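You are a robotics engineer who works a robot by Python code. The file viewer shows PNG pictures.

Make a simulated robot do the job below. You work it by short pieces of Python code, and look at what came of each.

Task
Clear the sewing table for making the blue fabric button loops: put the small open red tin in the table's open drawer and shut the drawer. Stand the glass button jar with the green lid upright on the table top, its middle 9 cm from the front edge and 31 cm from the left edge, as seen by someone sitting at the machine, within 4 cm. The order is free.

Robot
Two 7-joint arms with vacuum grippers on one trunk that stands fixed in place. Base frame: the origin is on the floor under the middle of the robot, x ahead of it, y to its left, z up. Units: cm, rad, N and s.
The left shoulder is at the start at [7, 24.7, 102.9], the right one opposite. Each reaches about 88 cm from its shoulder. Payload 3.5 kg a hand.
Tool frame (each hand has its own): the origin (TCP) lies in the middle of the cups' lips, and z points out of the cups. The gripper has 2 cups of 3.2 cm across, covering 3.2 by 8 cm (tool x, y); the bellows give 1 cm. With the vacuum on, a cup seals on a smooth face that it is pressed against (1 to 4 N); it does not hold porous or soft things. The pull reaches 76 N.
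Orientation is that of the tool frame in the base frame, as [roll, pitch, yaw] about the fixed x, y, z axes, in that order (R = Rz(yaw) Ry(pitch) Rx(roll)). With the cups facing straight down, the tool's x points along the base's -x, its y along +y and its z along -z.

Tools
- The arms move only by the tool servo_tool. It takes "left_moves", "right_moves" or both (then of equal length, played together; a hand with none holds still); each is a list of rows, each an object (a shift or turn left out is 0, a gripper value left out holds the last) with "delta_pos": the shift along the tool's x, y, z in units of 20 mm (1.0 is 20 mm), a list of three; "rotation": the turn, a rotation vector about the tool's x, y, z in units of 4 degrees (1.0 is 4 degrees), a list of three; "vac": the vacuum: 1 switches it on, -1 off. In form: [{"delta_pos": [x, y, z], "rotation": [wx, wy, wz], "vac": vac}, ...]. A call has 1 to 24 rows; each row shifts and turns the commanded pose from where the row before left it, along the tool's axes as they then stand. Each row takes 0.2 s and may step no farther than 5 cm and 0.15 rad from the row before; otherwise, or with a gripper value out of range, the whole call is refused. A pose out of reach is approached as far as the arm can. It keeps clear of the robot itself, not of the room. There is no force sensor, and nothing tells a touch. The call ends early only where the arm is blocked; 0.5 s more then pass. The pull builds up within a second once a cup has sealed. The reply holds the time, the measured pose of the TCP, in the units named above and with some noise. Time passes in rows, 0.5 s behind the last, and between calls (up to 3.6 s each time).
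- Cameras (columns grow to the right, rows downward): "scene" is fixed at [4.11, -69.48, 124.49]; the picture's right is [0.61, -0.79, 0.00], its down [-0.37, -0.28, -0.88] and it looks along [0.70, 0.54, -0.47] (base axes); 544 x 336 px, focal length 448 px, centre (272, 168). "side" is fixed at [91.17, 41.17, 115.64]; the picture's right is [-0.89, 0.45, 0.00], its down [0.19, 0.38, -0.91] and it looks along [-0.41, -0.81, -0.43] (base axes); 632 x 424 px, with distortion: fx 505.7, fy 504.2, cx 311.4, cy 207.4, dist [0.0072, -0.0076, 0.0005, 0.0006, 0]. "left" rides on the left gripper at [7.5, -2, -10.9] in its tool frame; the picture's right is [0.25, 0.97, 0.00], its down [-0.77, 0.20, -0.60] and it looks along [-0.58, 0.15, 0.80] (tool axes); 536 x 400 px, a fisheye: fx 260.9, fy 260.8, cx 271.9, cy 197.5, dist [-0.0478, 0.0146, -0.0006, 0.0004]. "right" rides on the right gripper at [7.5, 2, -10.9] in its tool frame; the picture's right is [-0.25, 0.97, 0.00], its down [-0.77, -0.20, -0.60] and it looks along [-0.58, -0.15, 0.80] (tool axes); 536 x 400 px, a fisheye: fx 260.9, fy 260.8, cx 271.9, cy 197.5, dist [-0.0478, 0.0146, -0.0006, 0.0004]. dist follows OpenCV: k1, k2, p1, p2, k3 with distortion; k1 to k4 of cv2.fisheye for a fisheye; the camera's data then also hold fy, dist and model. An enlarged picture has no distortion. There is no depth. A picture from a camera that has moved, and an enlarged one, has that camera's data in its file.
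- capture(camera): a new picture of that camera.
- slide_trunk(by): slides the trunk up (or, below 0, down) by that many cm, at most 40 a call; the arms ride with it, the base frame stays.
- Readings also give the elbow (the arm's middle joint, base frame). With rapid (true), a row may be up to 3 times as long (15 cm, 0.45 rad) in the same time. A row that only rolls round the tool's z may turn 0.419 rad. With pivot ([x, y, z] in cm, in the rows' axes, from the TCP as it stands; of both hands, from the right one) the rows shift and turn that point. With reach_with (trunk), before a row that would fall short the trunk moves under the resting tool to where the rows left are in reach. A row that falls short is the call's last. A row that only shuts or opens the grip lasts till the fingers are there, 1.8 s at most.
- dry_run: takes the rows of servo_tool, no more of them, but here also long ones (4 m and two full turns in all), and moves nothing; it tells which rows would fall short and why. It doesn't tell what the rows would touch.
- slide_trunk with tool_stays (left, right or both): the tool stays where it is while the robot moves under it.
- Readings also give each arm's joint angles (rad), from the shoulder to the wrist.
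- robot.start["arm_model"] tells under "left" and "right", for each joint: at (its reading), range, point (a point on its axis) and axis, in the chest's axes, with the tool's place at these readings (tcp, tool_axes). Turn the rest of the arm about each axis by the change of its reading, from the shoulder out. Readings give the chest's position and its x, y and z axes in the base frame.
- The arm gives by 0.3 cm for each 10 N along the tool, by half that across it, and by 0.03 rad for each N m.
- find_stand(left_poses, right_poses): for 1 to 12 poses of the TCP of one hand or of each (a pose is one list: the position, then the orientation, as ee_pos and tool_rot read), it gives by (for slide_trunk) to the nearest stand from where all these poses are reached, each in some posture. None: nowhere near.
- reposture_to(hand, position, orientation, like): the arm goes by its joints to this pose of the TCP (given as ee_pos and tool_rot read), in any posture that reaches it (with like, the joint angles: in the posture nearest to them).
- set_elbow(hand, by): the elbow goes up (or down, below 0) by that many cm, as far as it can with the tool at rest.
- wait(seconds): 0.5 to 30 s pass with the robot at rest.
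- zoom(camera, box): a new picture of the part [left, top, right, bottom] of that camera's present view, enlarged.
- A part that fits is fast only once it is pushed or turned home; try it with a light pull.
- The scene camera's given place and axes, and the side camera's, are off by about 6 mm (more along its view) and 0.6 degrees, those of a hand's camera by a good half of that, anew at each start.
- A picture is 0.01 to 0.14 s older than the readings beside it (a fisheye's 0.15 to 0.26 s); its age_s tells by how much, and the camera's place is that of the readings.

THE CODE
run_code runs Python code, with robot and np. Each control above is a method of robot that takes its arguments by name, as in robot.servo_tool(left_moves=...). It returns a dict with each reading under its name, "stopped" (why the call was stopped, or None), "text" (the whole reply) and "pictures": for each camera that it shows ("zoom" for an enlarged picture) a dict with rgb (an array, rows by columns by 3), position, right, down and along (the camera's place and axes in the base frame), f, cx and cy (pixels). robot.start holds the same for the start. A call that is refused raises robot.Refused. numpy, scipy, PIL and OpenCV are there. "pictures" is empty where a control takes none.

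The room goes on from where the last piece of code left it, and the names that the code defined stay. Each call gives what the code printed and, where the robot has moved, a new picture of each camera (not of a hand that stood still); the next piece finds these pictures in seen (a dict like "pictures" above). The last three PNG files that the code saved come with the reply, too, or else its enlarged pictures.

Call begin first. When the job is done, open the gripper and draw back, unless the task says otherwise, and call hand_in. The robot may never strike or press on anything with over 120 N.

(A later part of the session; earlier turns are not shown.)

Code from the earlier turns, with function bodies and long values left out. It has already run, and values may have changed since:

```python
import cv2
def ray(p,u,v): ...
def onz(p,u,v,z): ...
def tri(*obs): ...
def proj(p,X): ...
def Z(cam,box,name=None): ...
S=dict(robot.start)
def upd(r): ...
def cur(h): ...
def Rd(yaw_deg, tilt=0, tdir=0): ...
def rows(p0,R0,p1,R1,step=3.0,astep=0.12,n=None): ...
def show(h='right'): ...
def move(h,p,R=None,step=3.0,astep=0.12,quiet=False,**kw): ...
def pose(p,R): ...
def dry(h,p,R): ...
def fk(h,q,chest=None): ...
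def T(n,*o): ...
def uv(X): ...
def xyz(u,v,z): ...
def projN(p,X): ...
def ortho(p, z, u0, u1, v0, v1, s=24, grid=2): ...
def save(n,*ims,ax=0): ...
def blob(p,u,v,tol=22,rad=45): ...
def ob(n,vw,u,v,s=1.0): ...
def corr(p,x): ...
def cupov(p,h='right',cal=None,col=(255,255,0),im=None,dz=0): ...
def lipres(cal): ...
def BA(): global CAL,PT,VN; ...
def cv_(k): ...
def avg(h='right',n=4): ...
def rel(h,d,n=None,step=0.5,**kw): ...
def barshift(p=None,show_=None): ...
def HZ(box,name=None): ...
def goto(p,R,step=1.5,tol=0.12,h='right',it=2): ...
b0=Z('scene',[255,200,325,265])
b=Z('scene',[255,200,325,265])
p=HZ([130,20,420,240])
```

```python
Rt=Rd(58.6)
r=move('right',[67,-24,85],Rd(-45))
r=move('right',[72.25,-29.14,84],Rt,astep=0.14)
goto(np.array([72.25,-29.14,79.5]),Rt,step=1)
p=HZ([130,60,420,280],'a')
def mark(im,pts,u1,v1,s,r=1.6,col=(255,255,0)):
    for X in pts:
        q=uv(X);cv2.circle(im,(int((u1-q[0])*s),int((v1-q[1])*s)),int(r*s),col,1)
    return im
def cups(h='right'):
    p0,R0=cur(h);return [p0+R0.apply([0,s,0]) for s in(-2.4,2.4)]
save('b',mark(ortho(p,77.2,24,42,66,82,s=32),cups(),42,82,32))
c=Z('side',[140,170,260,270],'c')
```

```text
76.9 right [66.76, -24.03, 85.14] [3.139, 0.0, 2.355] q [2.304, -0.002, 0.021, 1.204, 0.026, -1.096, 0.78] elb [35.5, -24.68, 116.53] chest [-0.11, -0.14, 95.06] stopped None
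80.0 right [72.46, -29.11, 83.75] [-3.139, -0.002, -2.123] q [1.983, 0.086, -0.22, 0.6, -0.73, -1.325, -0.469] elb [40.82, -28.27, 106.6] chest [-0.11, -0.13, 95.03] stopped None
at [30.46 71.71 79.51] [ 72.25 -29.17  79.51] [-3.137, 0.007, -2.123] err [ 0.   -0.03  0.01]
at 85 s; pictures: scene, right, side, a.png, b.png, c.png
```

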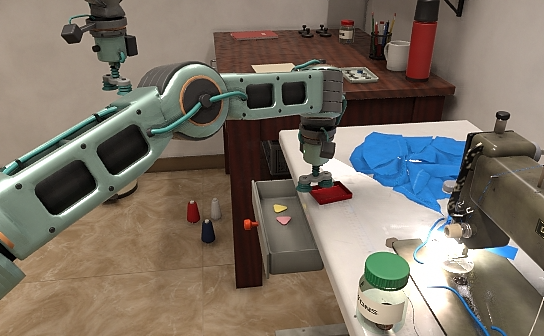

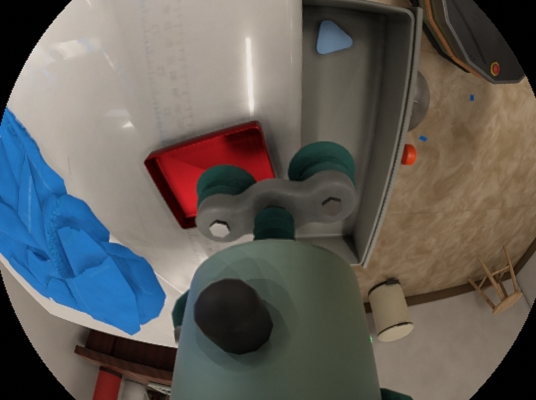

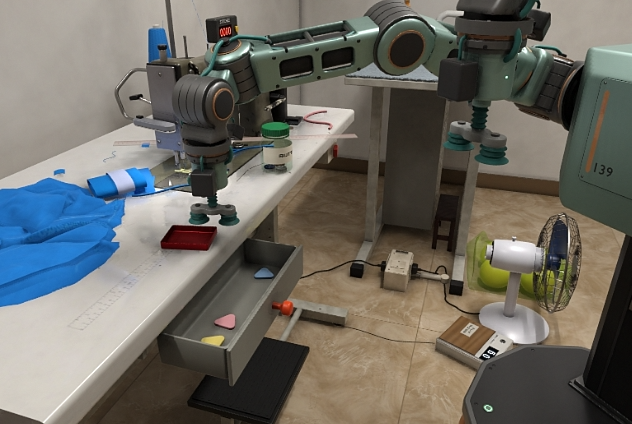

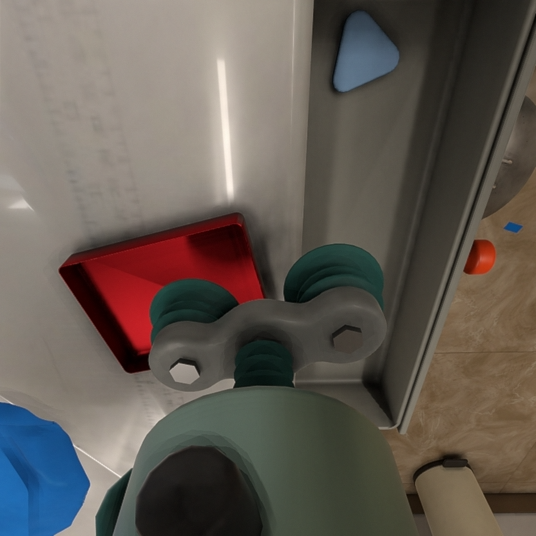

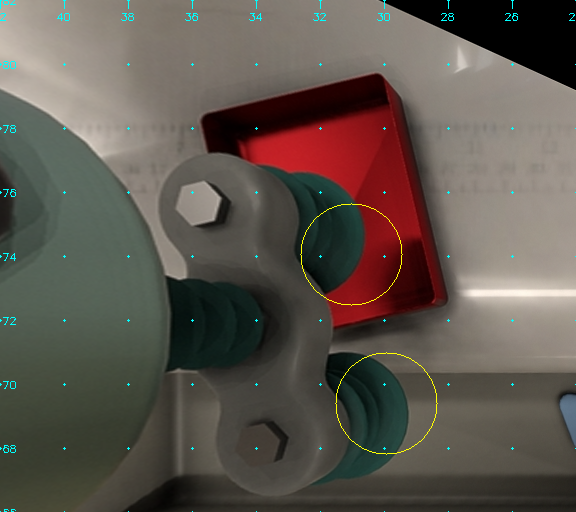

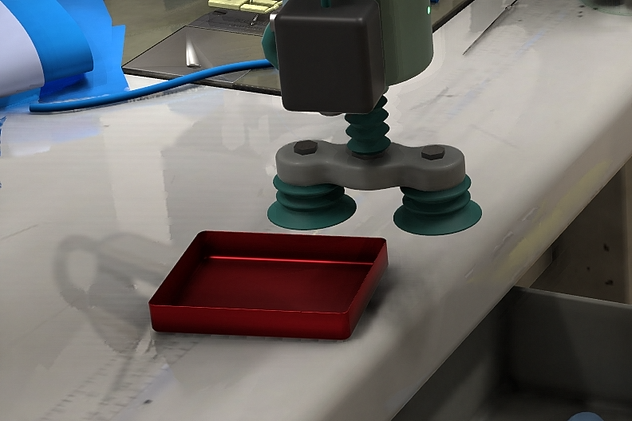

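```python
goto(np.array([72.3,-29.14,77.0]),Rt,step=0.6,it=1)
print(barshift())
r=rel('right',[0,0,75.85-cur('right')[0][2]],step=0.25);print(avg(),barshift())
r=upd(robot.servo_tool(right_moves=[{'vac':1}]+[{}]*6));print(r['text'])
print(barshift(show_='a'))
c=Z('side',[140,170,260,270],'c')
```

```text
at [30.41 71.67 76.95] [ 72.18 -29.18  76.95] [-3.141, -0.003, -2.123] err [-0.12 -0.04 -0.05]
[(0, 0, 0.81), (0, 0, 0.82)]
[ 72.23 -29.1   75.77] [(-1, 8, 0.76), (2, 2, 0.81)]
time_s: 95.0
left_ee_pos: [52.84, 4.0, 97.93]
left_tool_rot: [-3.14, -0.001, -3.14]
left_joint angles: [2.688, -0.103, 0.576, 1.477, 0.45, -1.192, 0.141]
left_elbow: [24.85, 19.45, 125.59]
right_ee_pos: [72.44, -29.22, 75.84]
right_tool_rot: [-3.13, -0.004, -2.123]
right_joint angles: [1.904, 0.033, -0.354, 0.696, -0.752, -1.1, -0.473]
right_elbow: [41.79, -26.95, 103.67]
right joints allow a turn about the tool's z of: [5.061, -2.793]
trunk travel left (down, up): [-44.5, 39.5]
chest position: [-0.03, -0.16, 95.03]
chest axes: [[1.0, 0.0, -0.0009], [0.0, 1.0, 0.0004], [0.0009, -0.0004, 1.0]]
[(-1, 7, 0.77), (2, 2, 0.81)]
at 95 s; pictures: scene, right, side, a.png, c.png
```

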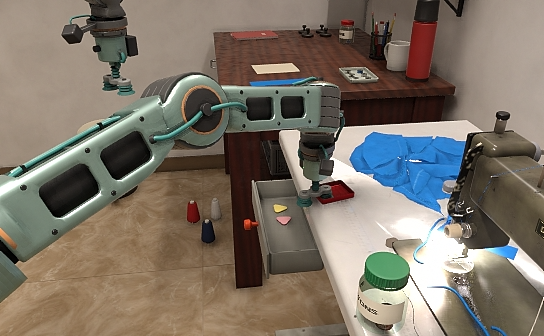

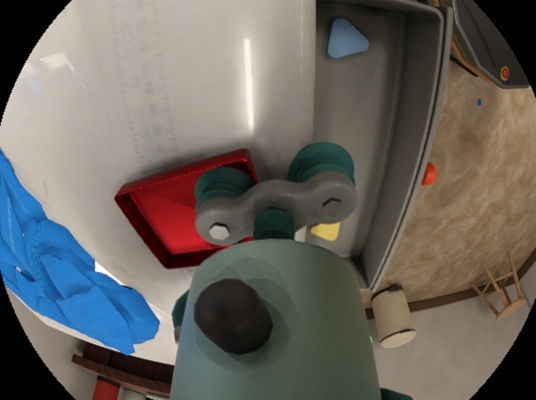

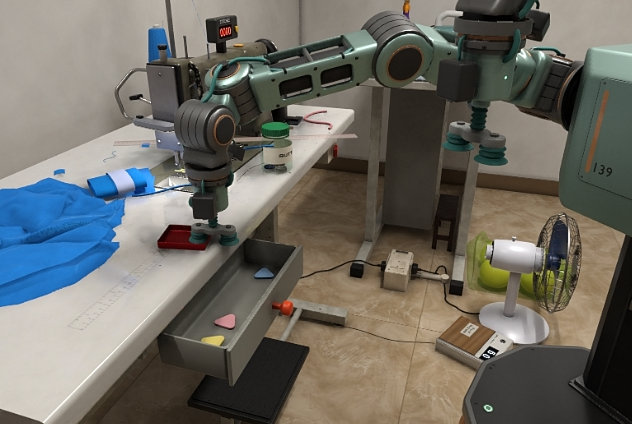

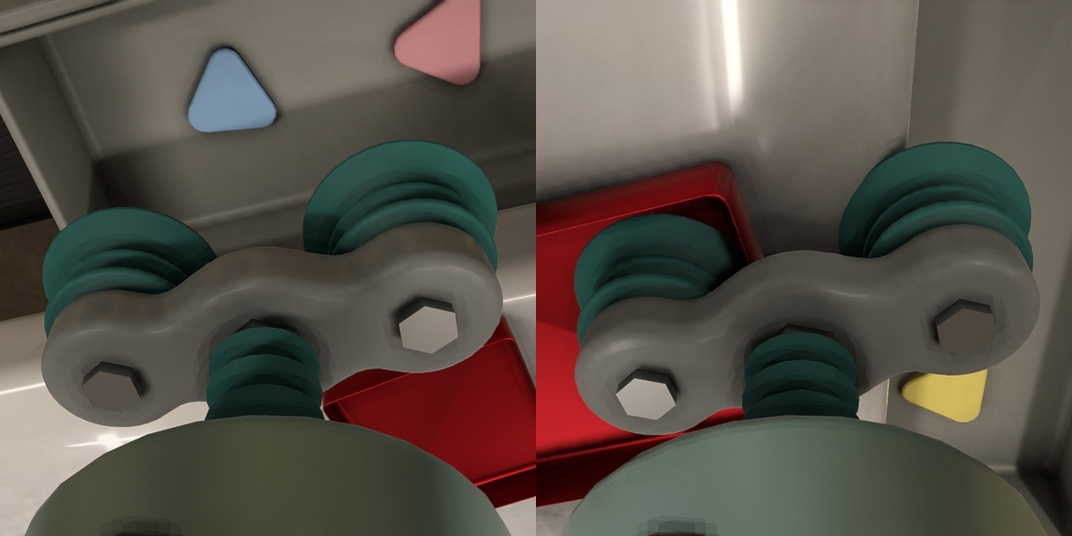

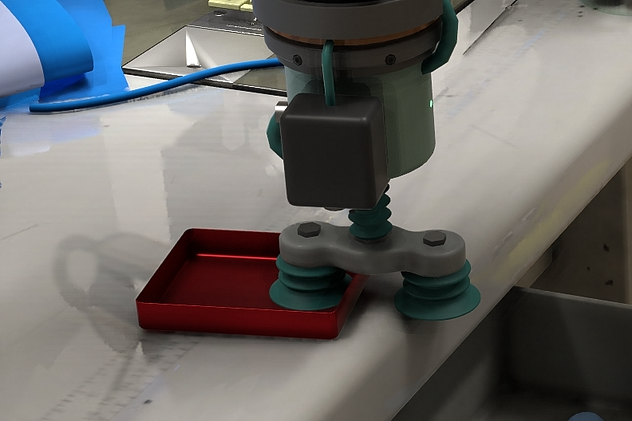

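```python
avg();p=HZ([130,60,420,280])
save('b',mark(ortho(p,77.2,24,42,66,82,s=32),cups(),42,82,32))
r=rel('right',[0,0,-0.2],step=0.1);print(avg(),S['right_tool_rot'],barshift())
r=rel('right',[0,0,1.6],step=0.2);print(avg(),S['right_tool_rot'],barshift(show_='a'))
c=Z('side',[140,170,260,270],'c')
```

```text
[ 72.43 -29.22  75.81] [-3.1255, -0.003, -2.122] [(-2, 9, 0.77), (2, 4, 0.81)]
[ 72.21 -29.14  77.34] [-3.138, -0.006, -2.123] [(-1, 6, 0.77), (2, 1, 0.81)]
at 105 s; pictures: scene, right, side, b.png, a.png, c.png
```

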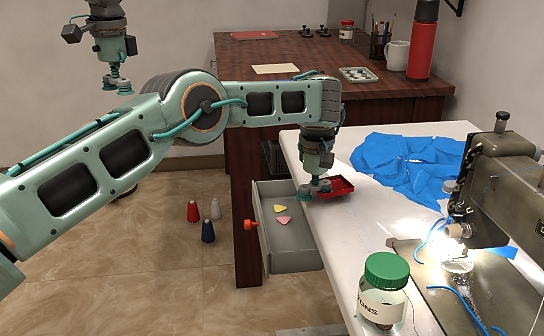

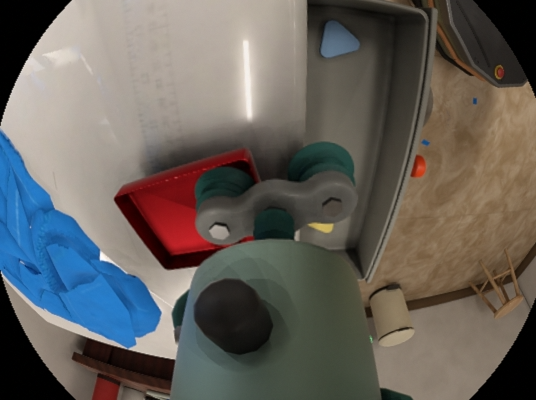

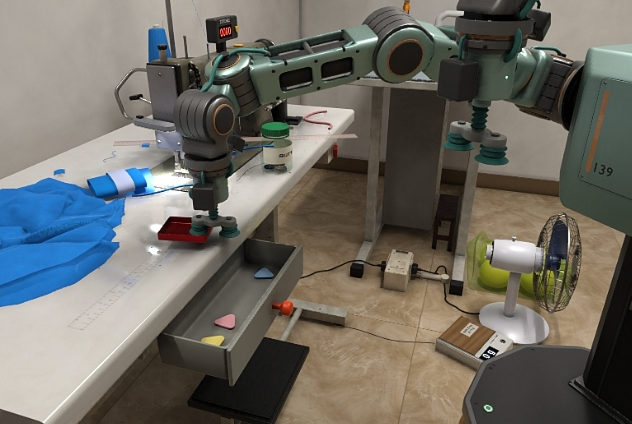

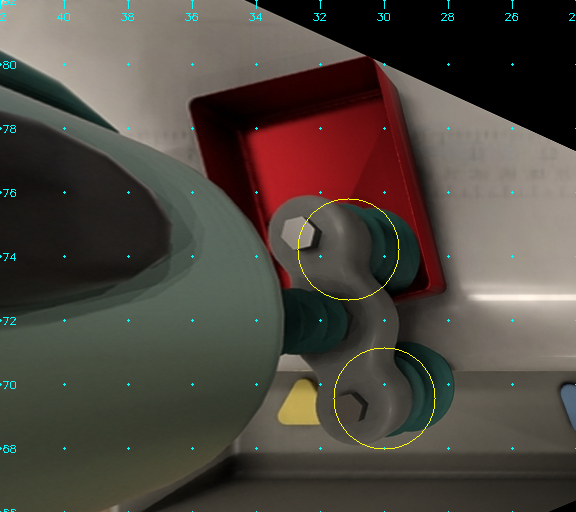

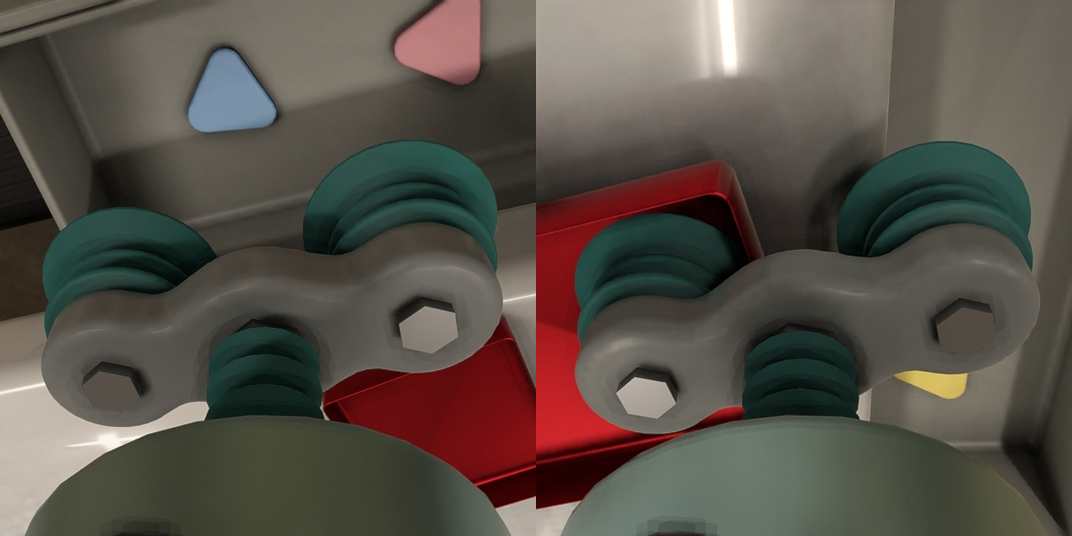

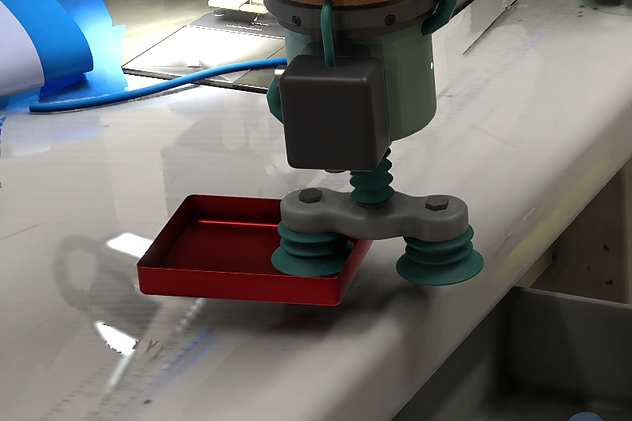

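```python
r=move('right',[71.5,-28.5,82],Rt,step=0.8)
Rp=Rd(-37)
r=move('right',xyz(34.3,64.1,83),Rp,step=1,astep=0.07)
goto(xyz(34.3,64.1,79),Rp,step=0.8,it=1)
p=HZ([90,90,380,310],'a')
z=cur('right')[0][2]
save('b',mark(ortho(p,z+1.15,22,42,58,72,s=32),cups(),42,72,32))
c=Z('side',[160,190,300,330],'c')
```

```text
106.4 right [71.54, -28.48, 82.03] [3.139, 0.0, -2.114] q [2.012, 0.044, -0.3, 0.726, -0.777, -1.206, -0.457] elb [40.64, -27.18, 107.63] chest [-0.1, -0.14, 95.03] stopped None
112.3 right [69.54, -21.12, 82.91] [3.138, 0.001, 2.495] q [2.185, -0.047, 0.024, 1.042, -0.024, -1.138, 0.721] elb [37.97, -22.59, 113.16] chest [-0.09, -0.14, 95.03] stopped None
at [34.22 64.09 78.97] [ 69.52 -21.12  78.97] [3.141, -0.003, 2.496] err [-0.06 -0.05 -0.03]
at 117 s; pictures: scene, right, side, a.png, b.png, c.png
```

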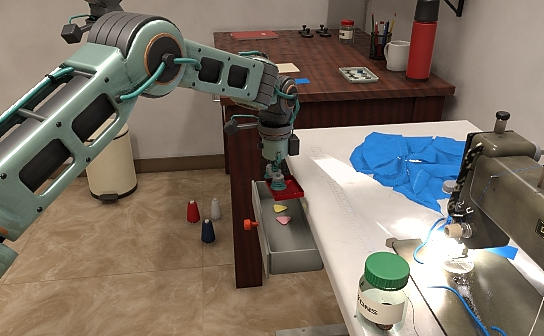

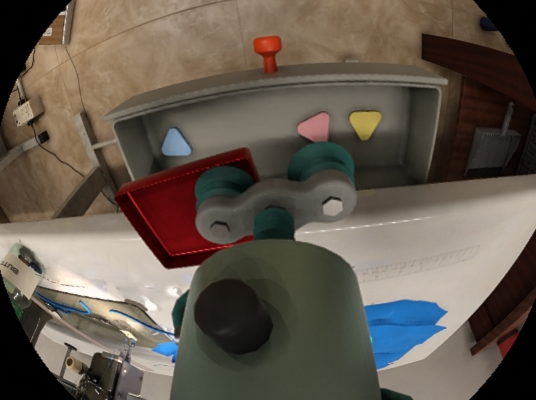

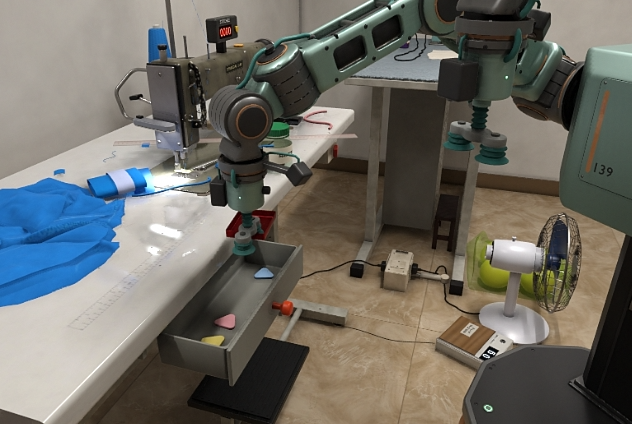

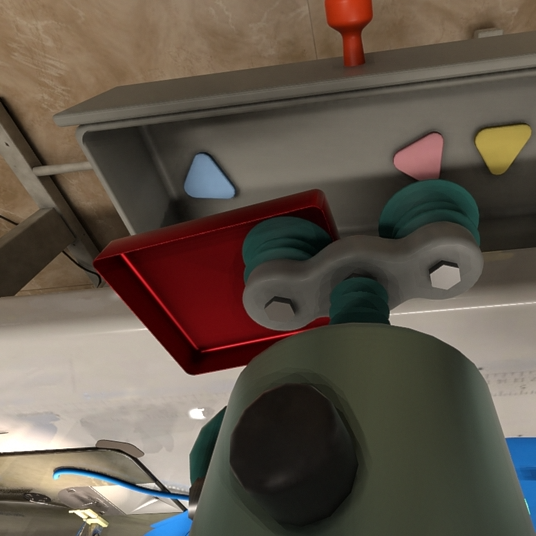

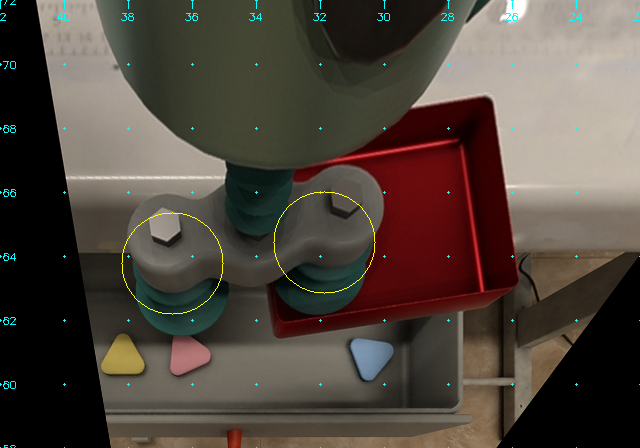

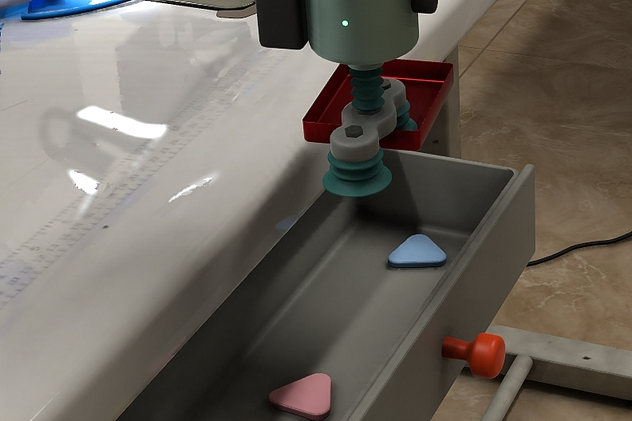

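```python
r=move('right',xyz(34.25,64.25,73),Rp,step=0.4);print(uv(avg()),barshift())
r=move('right',xyz(34.25,64.25,67.2),Rp,step=0.35);print(uv(avg()),barshift())
a=Z('scene',[245,185,335,275],'a');c=Z('side',[195,245,305,345],'c');b=Z('right',[90,120,380,310],'b')
```

```text
120.6 right [69.59, -21.22, 73.0] [3.141, -0.005, 2.496] q [2.037, -0.049, 0.019, 1.063, -0.012, -0.976, 0.709] elb [40.13, -22.61, 108.13] chest [-0.08, -0.13, 95.03] stopped None
[34.2  64.22 73.05] [(0, 2, 0.92), (1, -2, 0.96)]
126.5 right [69.6, -21.22, 67.19] [-3.138, 0.007, 2.496] q [1.932, -0.086, -0.082, 1.03, -0.164, -0.894, 0.826] elb [41.42, -21.95, 104.61] chest [-0.08, -0.1, 94.69] stopped None
[34.21 64.22 67.21] [(0, 2, 0.92), (1, -3, 0.96)]
at 128 s; pictures: scene, right, side, a.png, c.png, b.png
```

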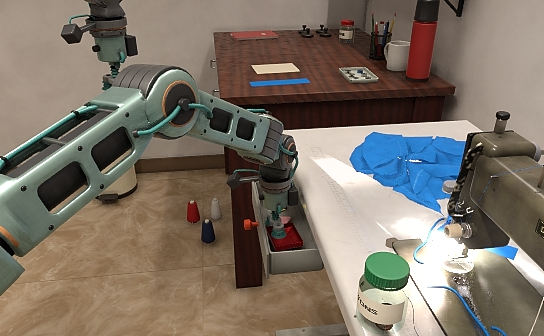

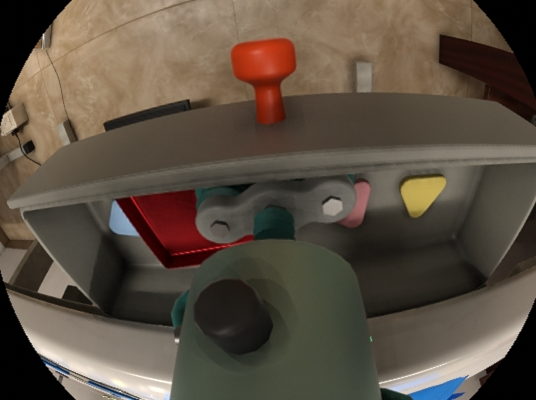

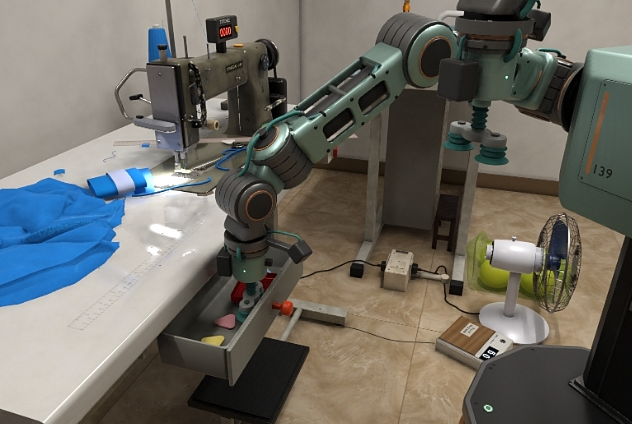

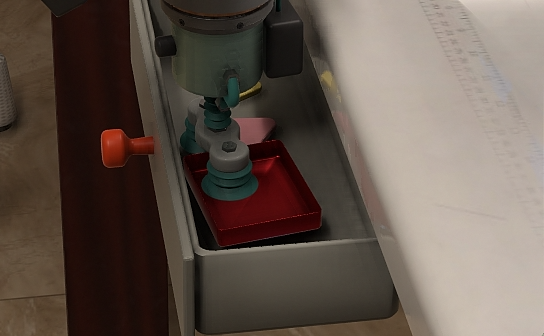

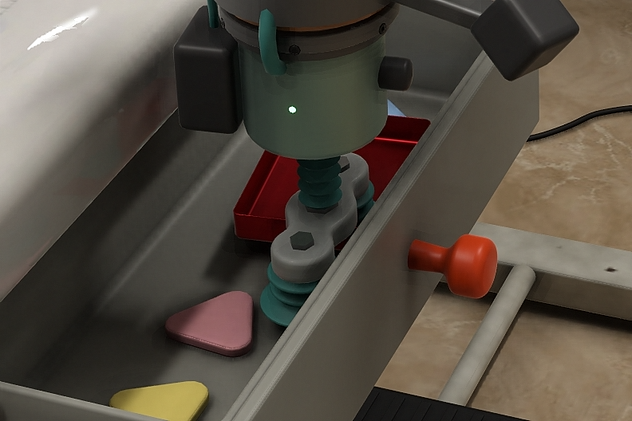

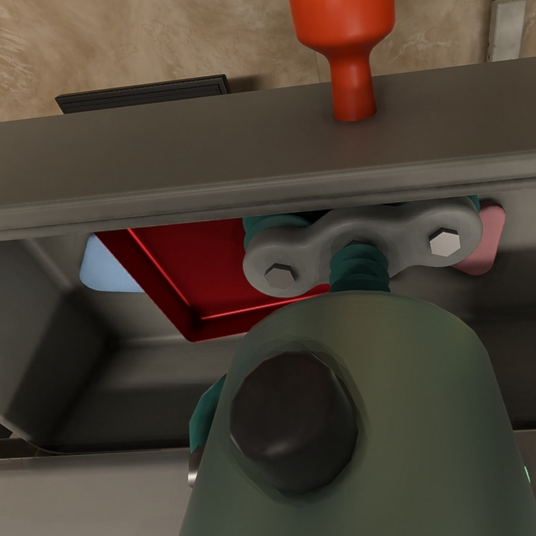

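```python
r=rel('right',[0,0,66.25-cur('right')[0][2]],step=0.15);print(uv(avg()),S['right_tool_rot'],barshift())
a=Z('scene',[245,185,335,275],'a');c=Z('side',[195,245,305,345],'c')
```

```text
[34.   64.19 66.13] [3.1355, 0.003, 2.4955] [(0, 0, 0.96), (0, -2, 0.85)]
at 132 s; pictures: scene, right, side, a.png, c.png
```

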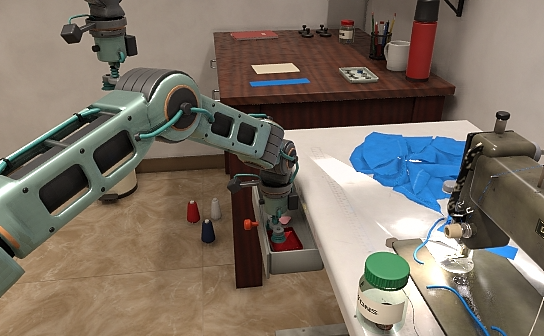

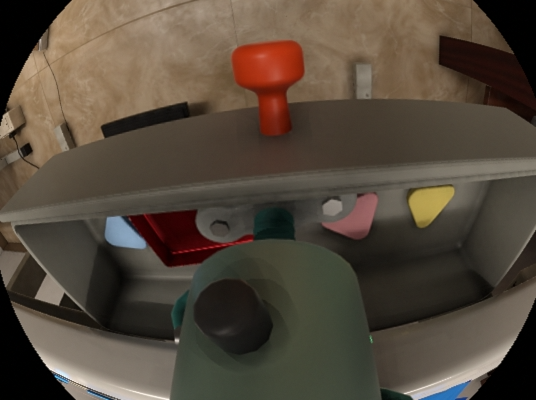

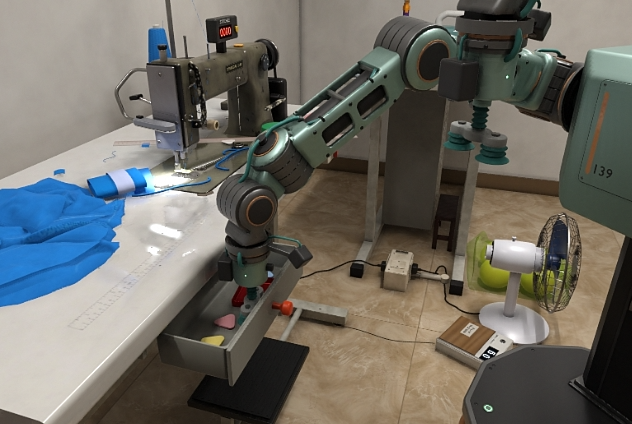

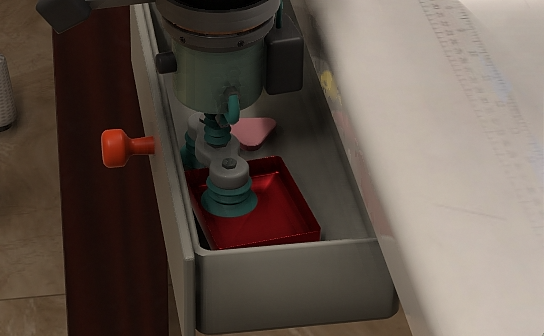

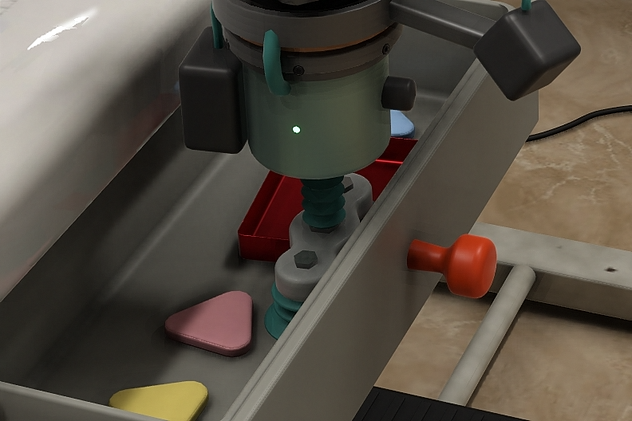

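```python
r=upd(robot.servo_tool(right_moves=[{'vac':-1}]+[{}]*7))
avg()
r=rel('right',[0,0,2.5],step=0.25)
a=Z('scene',[245,185,335,275],'b')
r=move('right',xyz(34.2,64.1,74),Rp,step=0.8)
r=move('right',xyz(31,64.0,81),Rd(-45),step=1.5)
avg()
p=HZ([130,20,420,240])
save('a',ortho(cv_('E'),66.7,16,52,56,74),ortho(p,66.7,16,52,56,74))
```

```text
140.5 right [69.64, -21.06, 74.01] [-3.141, 0.0, 2.495] q [2.054, -0.077, -0.063, 1.058, -0.164, -0.993, 0.824] elb [40.27, -21.98, 108.41] chest [-0.09, -0.11, 94.69] stopped None
142.2 right [67.18, -23.49, 80.85] [3.141, 0.003, 2.36] q [2.238, -0.042, -0.054, 1.204, -0.127, -1.028, 0.892] elb [36.97, -23.24, 114.31] chest [-0.1, -0.11, 94.69] stopped None
at 144 s; pictures: scene, right, side, b.png, a.png
```

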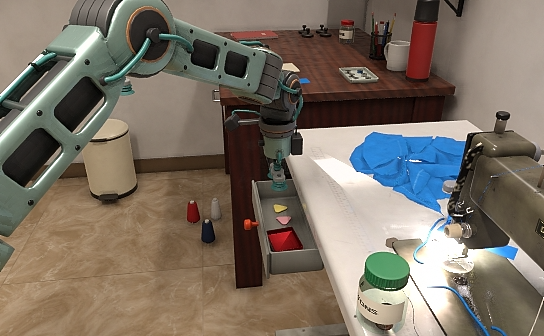

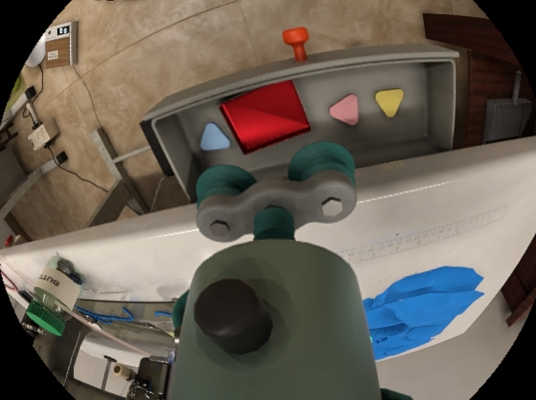

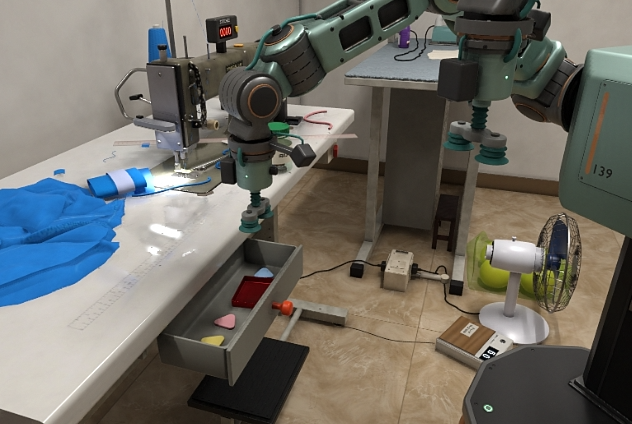

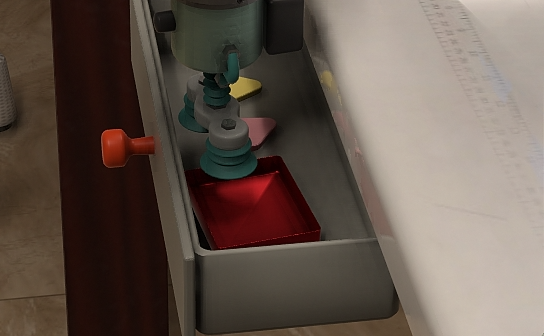

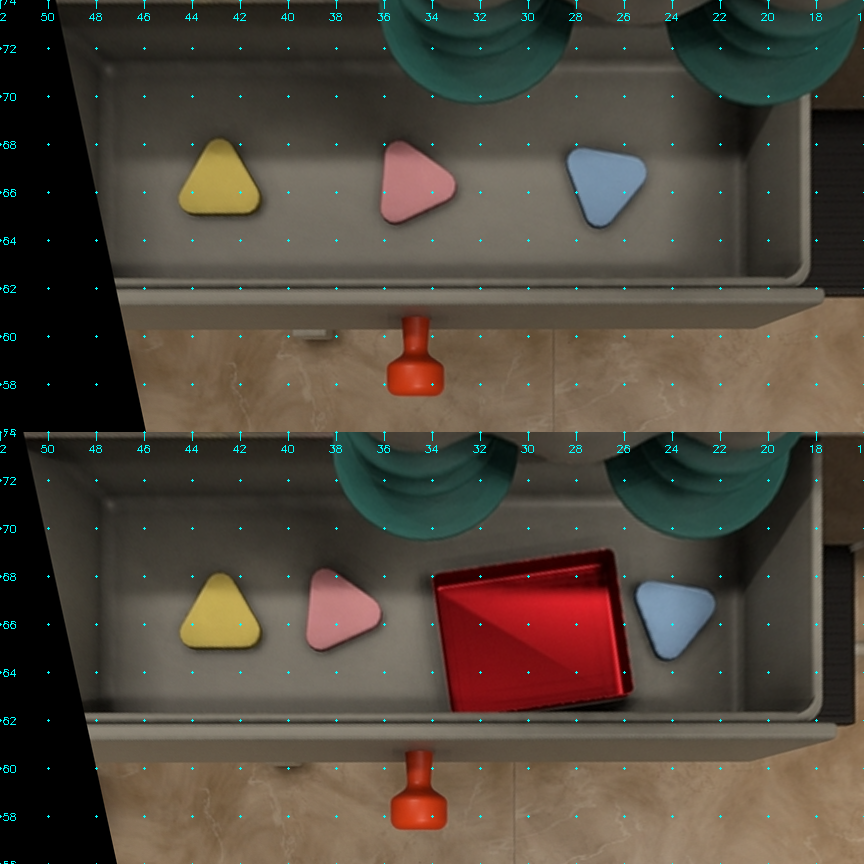

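```python
def drypath(h,wps):
    p0,R0=cur(h);rs=[]
    for p,R in wps:
        rs+=rows(p0,R0,p,R,9,0.3);p0,R0=np.array(p,float),R
    r=robot.dry_run(**{h+'_moves':rs});print(len(rs),r['text'])
Rh=Rd(-45,90,-45)
print(Rh.as_matrix())
drypath('right',[(xyz(28,52,82),Rd(-45,30,-45)),(xyz(28,53,76),Rh),(xyz(28,55,68.3),Rh),(xyz(28,75,68.3),Rh)])
print(robot.find_stand(right_poses=[pose(xyz(28,55,68.3),Rh),pose(xyz(28,75,68.3),Rh)])['text'])
```

```text
[[ 0.    0.71  0.71]
 [ 0.    0.71 -0.71]
 [-1.    0.    0.  ]]
10 right hand would fall short: row 5, 6, 7, 8, 9 (row 5: the arm would meet the robot's body; short by 0.7 cm and 0.122 rad; another posture of the arm reaches the last pose; with reach_with the robot looks for a place from which the rows are in reach)
solution.py:74: UserWarning: Gimbal lock detected. Setting third angle to zero since it is not possible to uniquely determine all angles.
by: None
at 144 s; pictures: scene, side
```

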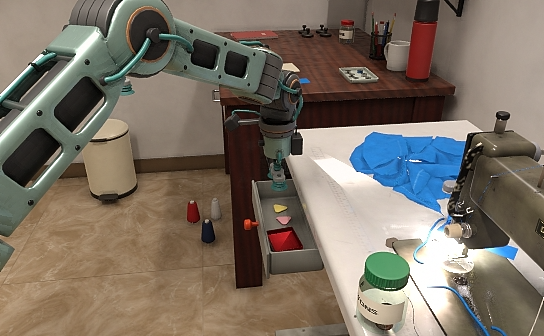

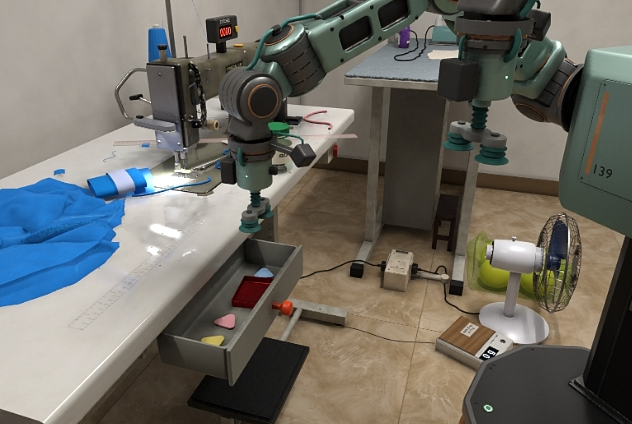

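```python
import warnings;warnings.filterwarnings('ignore')
for tilt,az in[(80,-45),(70,-45),(60,-45),(85,-30),(70,-30)]:
    R=Rd(az,tilt,az);print(tilt,az,end=' ')
    drypath('right',[(xyz(28,52,82),Rd(az,30,az)),(xyz(28,53,76),R),(xyz(28,55,68.3),R),(xyz(28,74,68.3),R)])
for yaw in(-45,135,45,-135):
  for tilt in (88,):
    R=Rd(yaw,tilt,-45)
    for h in('left','right'):
        print(h,yaw,tilt,robot.find_stand(**{h+'_poses':[pose(xyz(28,56,68.3),R),pose(xyz(28,72,68.3),R)]})['text'])
```

```text
80 -45 9 right hand would fall short: row 5, 6, 7 (row 5: the arm would meet the robot's body; short by 1.4 cm and 0.192 rad; another posture of the arm reaches the last pose; with reach_with the robot looks for a place from which the rows are in reach)
70 -45 9 every row is in reach
60 -45 8 every row is in reach
85 -30 10 right hand would fall short: row 6, 7, 8 (row 6: the arm would meet the robot's body; short by 1.4 cm and 0.227 rad; another posture of the arm reaches the last pose; with reach_with the robot looks for a place from which the rows are in reach)
70 -30 9 every row is in reach
left -45 88 by: None
right -45 88 by: None
left 135 88 by: None
right 135 88 by: None
left 45 88 by: None
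right 45 88 by: None
left -135 88 by: None
right -135 88 by: None
at 144 s; pictures: scene, side
```

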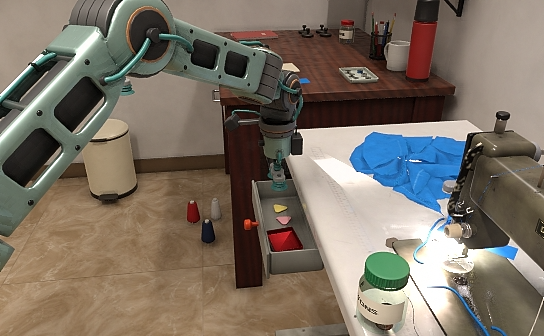

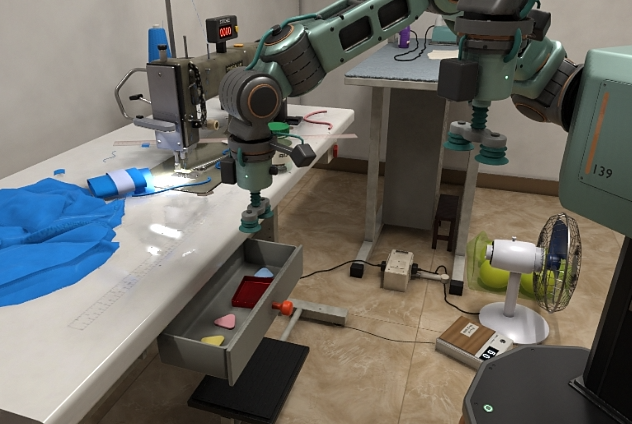

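```python
Rh=Rd(-45,70,-45)
r=move('right',xyz(28,53,82),Rd(-45,30,-45),step=2,astep=0.08)
r=move('right',xyz(28,54,76),Rh,step=2,astep=0.08)
r=move('right',xyz(28,56.5,68.3),Rh,step=1.5)
avg()
a=Z('side',[200,215,380,375],'a')
```

```text
146.7 right [57.18, -17.72, 82.13] [3.14, 0.526, 2.357] q [2.525, -0.14, 0.419, 1.861, 0.667, -0.354, 0.855] elb [29.39, -18.29, 121.78] chest [0.12, -0.01, 94.83] stopped None
149.1 right [58.13, -18.33, 76.17] [-3.138, 1.223, 2.358] q [2.077, -0.36, 0.522, 1.805, 1.456, 0.185, 1.229] elb [37.13, -10.79, 108.63] chest [-0.03, 0.03, 94.98] stopped None
150.9 right [59.59, -20.4, 68.15] [-3.136, 1.223, 2.358] q [1.864, -0.401, 0.342, 1.656, 1.374, 0.253, 1.267] elb [38.83, -9.96, 101.8] chest [-0.03, 0.01, 95.12] stopped None
at 153 s; pictures: scene, right, side, a.png
```

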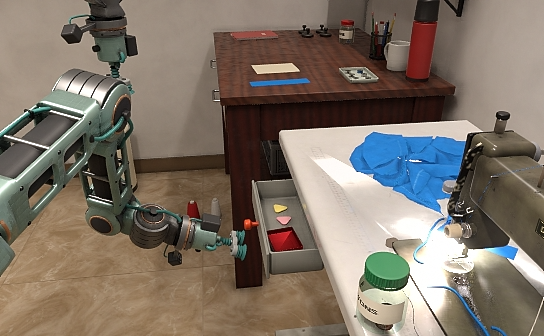

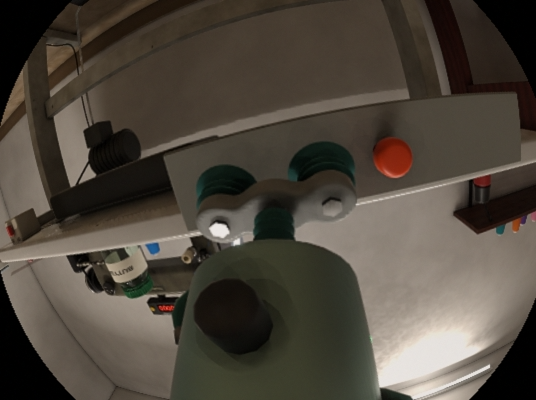

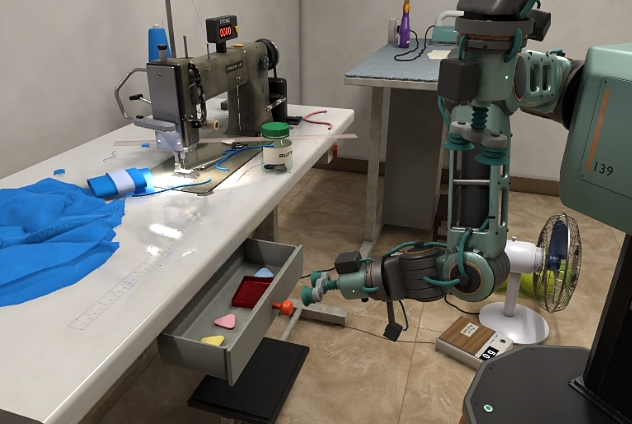

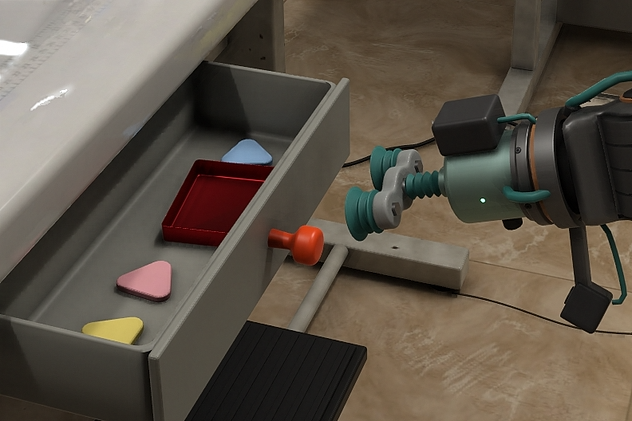

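```python
def knob():
    p=corr(Z('side',[220,265,330,345]),CAL['side']);im=p['rgb'].astype(int)
    m=(im[...,0]>110)&(im[...,0]>2.3*im[...,1])&(im[...,1]>1.3*im[...,2])
    ys,xs=np.nonzero(m)
    return uv(onz(p,xs.mean(),ys.mean(),68.64)) if len(xs)>50 else None
print('knob',knob(),barshift())
r=move('right',xyz(27.8,59.3,68.0),Rh,step=0.6,quiet=True);print(uv(avg()),knob(),barshift())
r=move('right',xyz(27.8,66,68.0),Rh,step=0.3);print(uv(avg()),knob(),barshift())
a=Z('side',[150,215,330,375],'a');b=Z('right',[100,90,460,300],'b')
```

```text
knob [34.21 58.47 68.64] [(0, 0, 0.61), (0, 0, 0.65)]
[27.96 59.18 68.02] [34.23 58.46 68.64] [(0, 0, 0.61), (0, 0, 0.68)]
161.5 right [66.27, -27.15, 67.92] [-3.13, 1.226, 2.365] q [1.831, -0.267, 0.208, 1.492, 1.189, 0.337, 1.054] elb [41.04, -14.5, 100.94] chest [-0.02, 0.01, 95.12] stopped None
[27.66 66.05 67.93] [34.31 64.28 68.64] [(-5, 2, 0.58), (2, 3, 0.69)]
at 164 s; pictures: scene, right, side, a.png, b.png
```

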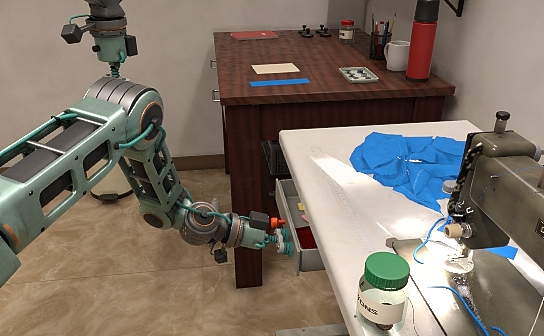

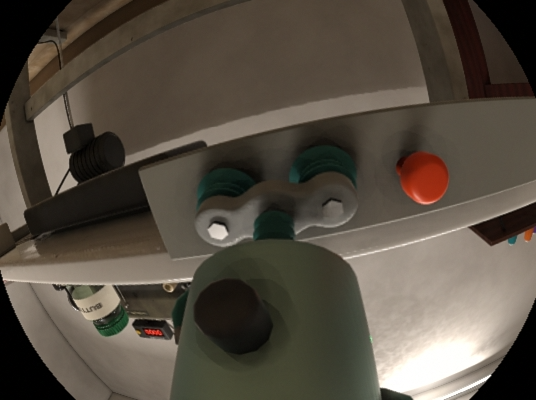

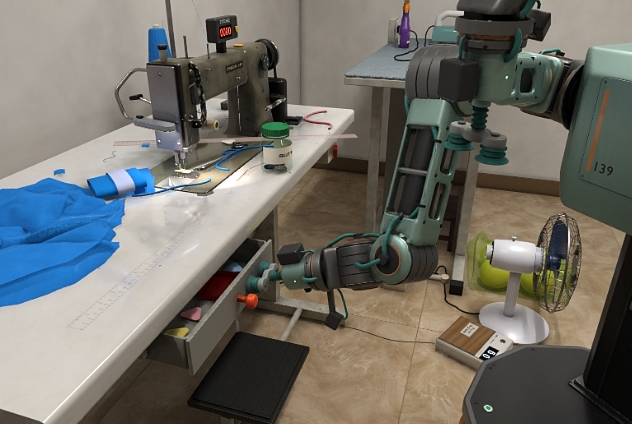

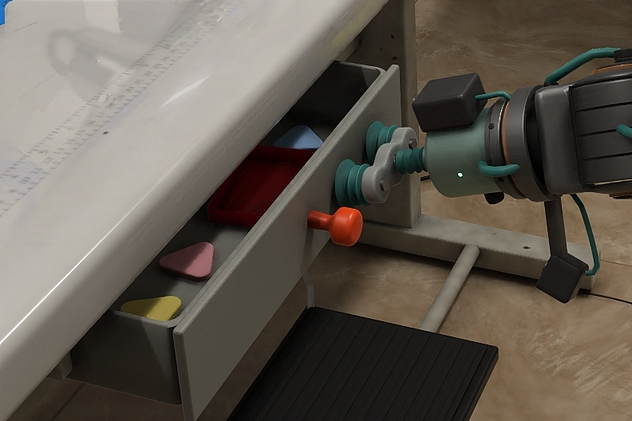

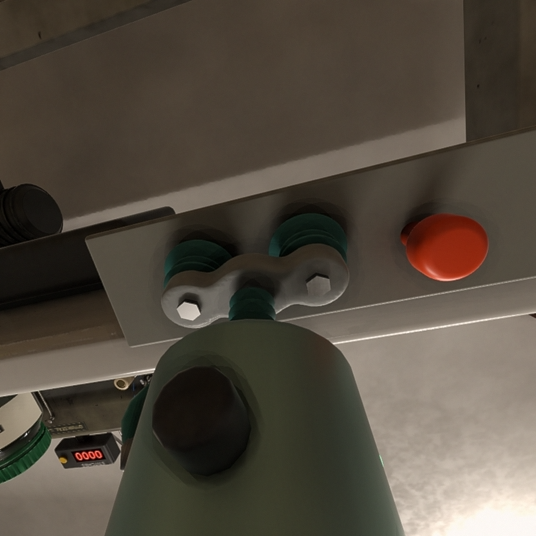

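```python
def knob():
    p=corr(Z('side',[195,265,305,345]),CAL['side']);im=p['rgb'].astype(int)
    m=(im[...,0]>90)&(im[...,0]>2.3*im[...,1])&(im[...,1]>1.3*im[...,2])
    n,l,st,ce=cv2.connectedComponentsWithStats(m.astype('u1'))
    if n<2: return None
    i=1+np.argmax(st[1:,4]);ys,xs=np.nonzero(l==i)
    k=xs>np.percentile(xs,97)
    return uv(onz(p,xs[k].mean(),ys[k].mean(),68.64))
k0=knob();t0=uv(cur('right')[0]);print(k0,t0)
for vt in[68,69,69.7,70.4,71.1,71.8,72.5]:
    r=move('right',xyz(27.8,vt,68.0),Rh,step=0.15,quiet=True);t=uv(avg(n=3));k=knob();bs=barshift()
    lag=(vt-t0[1])-(k[1]-k0[1])
    print(vt,t,S['right_tool_rot'],k,'lag',round(lag,2),bs)
    if lag>0.5 or r['stopped']:break
a=Z('side',[130,215,310,375],'a');b=Z('right',[100,90,460,300],'b');c=Z('scene',[245,170,345,290],'c')
```

```text
[33.92 63.29 68.64] [27.66 66.04 67.93]
68 [27.86 67.9  67.95] [3.129, 1.229, 2.349] [33.92 65.09 68.64] lag 0.15 [(-5, 4, 0.57), (3, 5, 0.67)]
69 [27.83 69.04 68.07] [3.127, 1.22, 2.347] [33.93 66.2  68.64] lag 0.04 [(-5, 4, 0.58), (3, 5, 0.66)]
69.7 [27.68 69.81 67.9 ] [-3.129, 1.221, 2.364] [33.91 66.83 68.64] lag 0.11 [(-6, 5, 0.58), (3, 9, 0.63)]
70.4 [27.79 70.17 67.98] [-3.135, 1.22, 2.36] [33.91 66.83 68.64] lag 0.81 [(-11, 32, 0.51), (12, 33, 0.59)]
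at 177 s; pictures: scene, right, side, a.png, b.png, c.png
```

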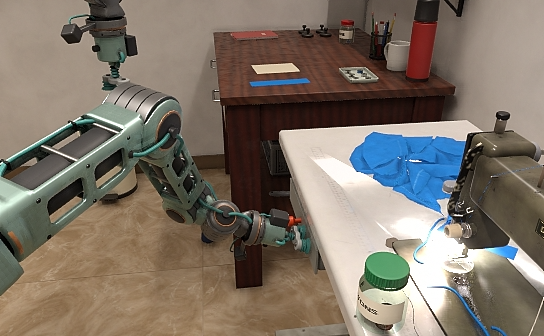

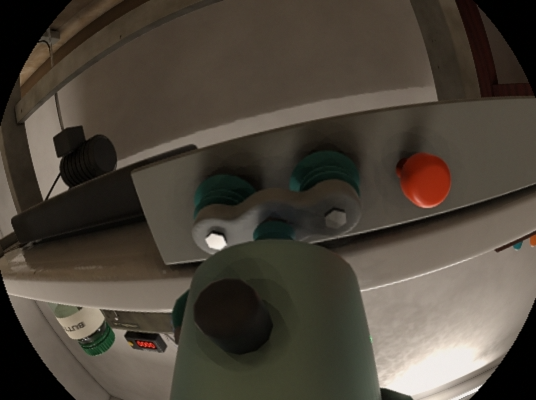

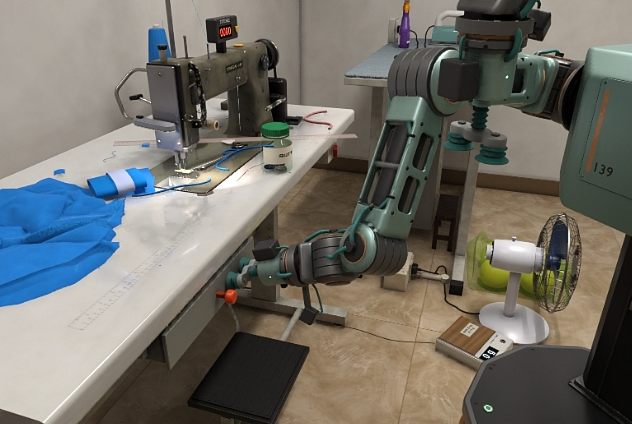

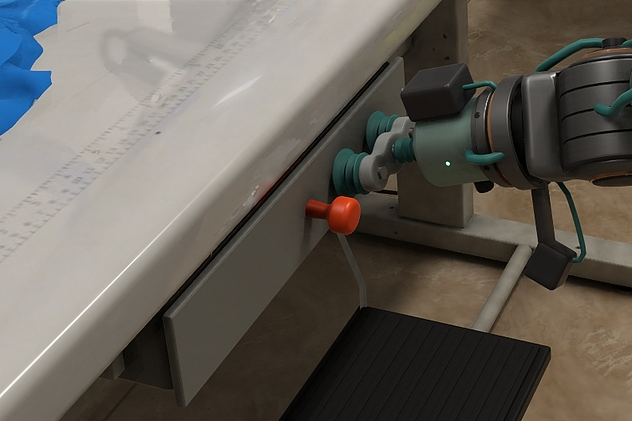

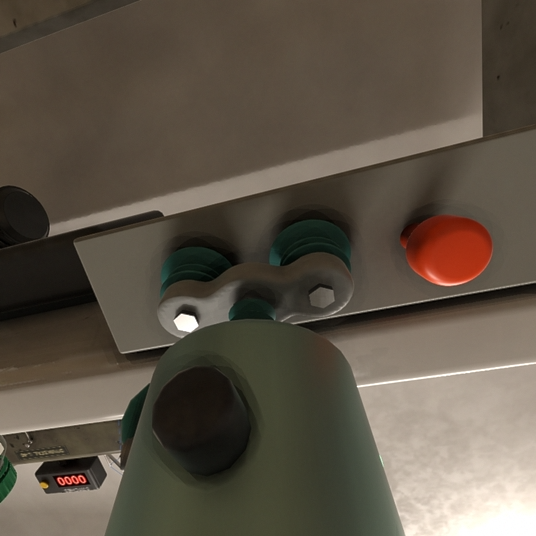

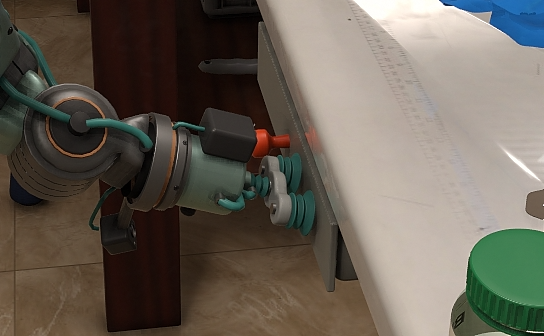

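```python
r=rel('right',xyz(0,0.4,0),step=0.1);print(uv(avg(n=2)),knob(),barshift())
r=rel('right',xyz(0,-3,0),step=0.3);print(uv(avg(n=2)),knob(),barshift())
r=move('right',xyz(28,58,69),Rh,step=1.5);print(knob())
upd(robot.wait(seconds=2));print(knob())
a=Z('side',[130,215,310,375],'a');b=Z('right',[60,60,480,320],'b');c=Z('scene',[245,170,345,290],'c')
```

```text
[27.87 70.35 67.96] [33.91 66.83 68.64] [(-15, 47, 0.56), (17, 46, 0.58)]
[27.9  67.73 67.94] [33.91 66.83 68.64] [(0, 0, 0.63), (0, 0, 0.8)]
185.3 right [60.61, -21.32, 69.14] [3.132, 1.219, 2.348] q [1.887, -0.339, 0.377, 1.662, 1.384, 0.297, 1.223] elb [39.71, -11.8, 102.6] chest [-0.07, 0.01, 95.01] stopped None
[33.91 66.83 68.64]
[33.91 66.83 68.64]
at 187 s; pictures: scene, right, side, a.png, b.png, c.png
```

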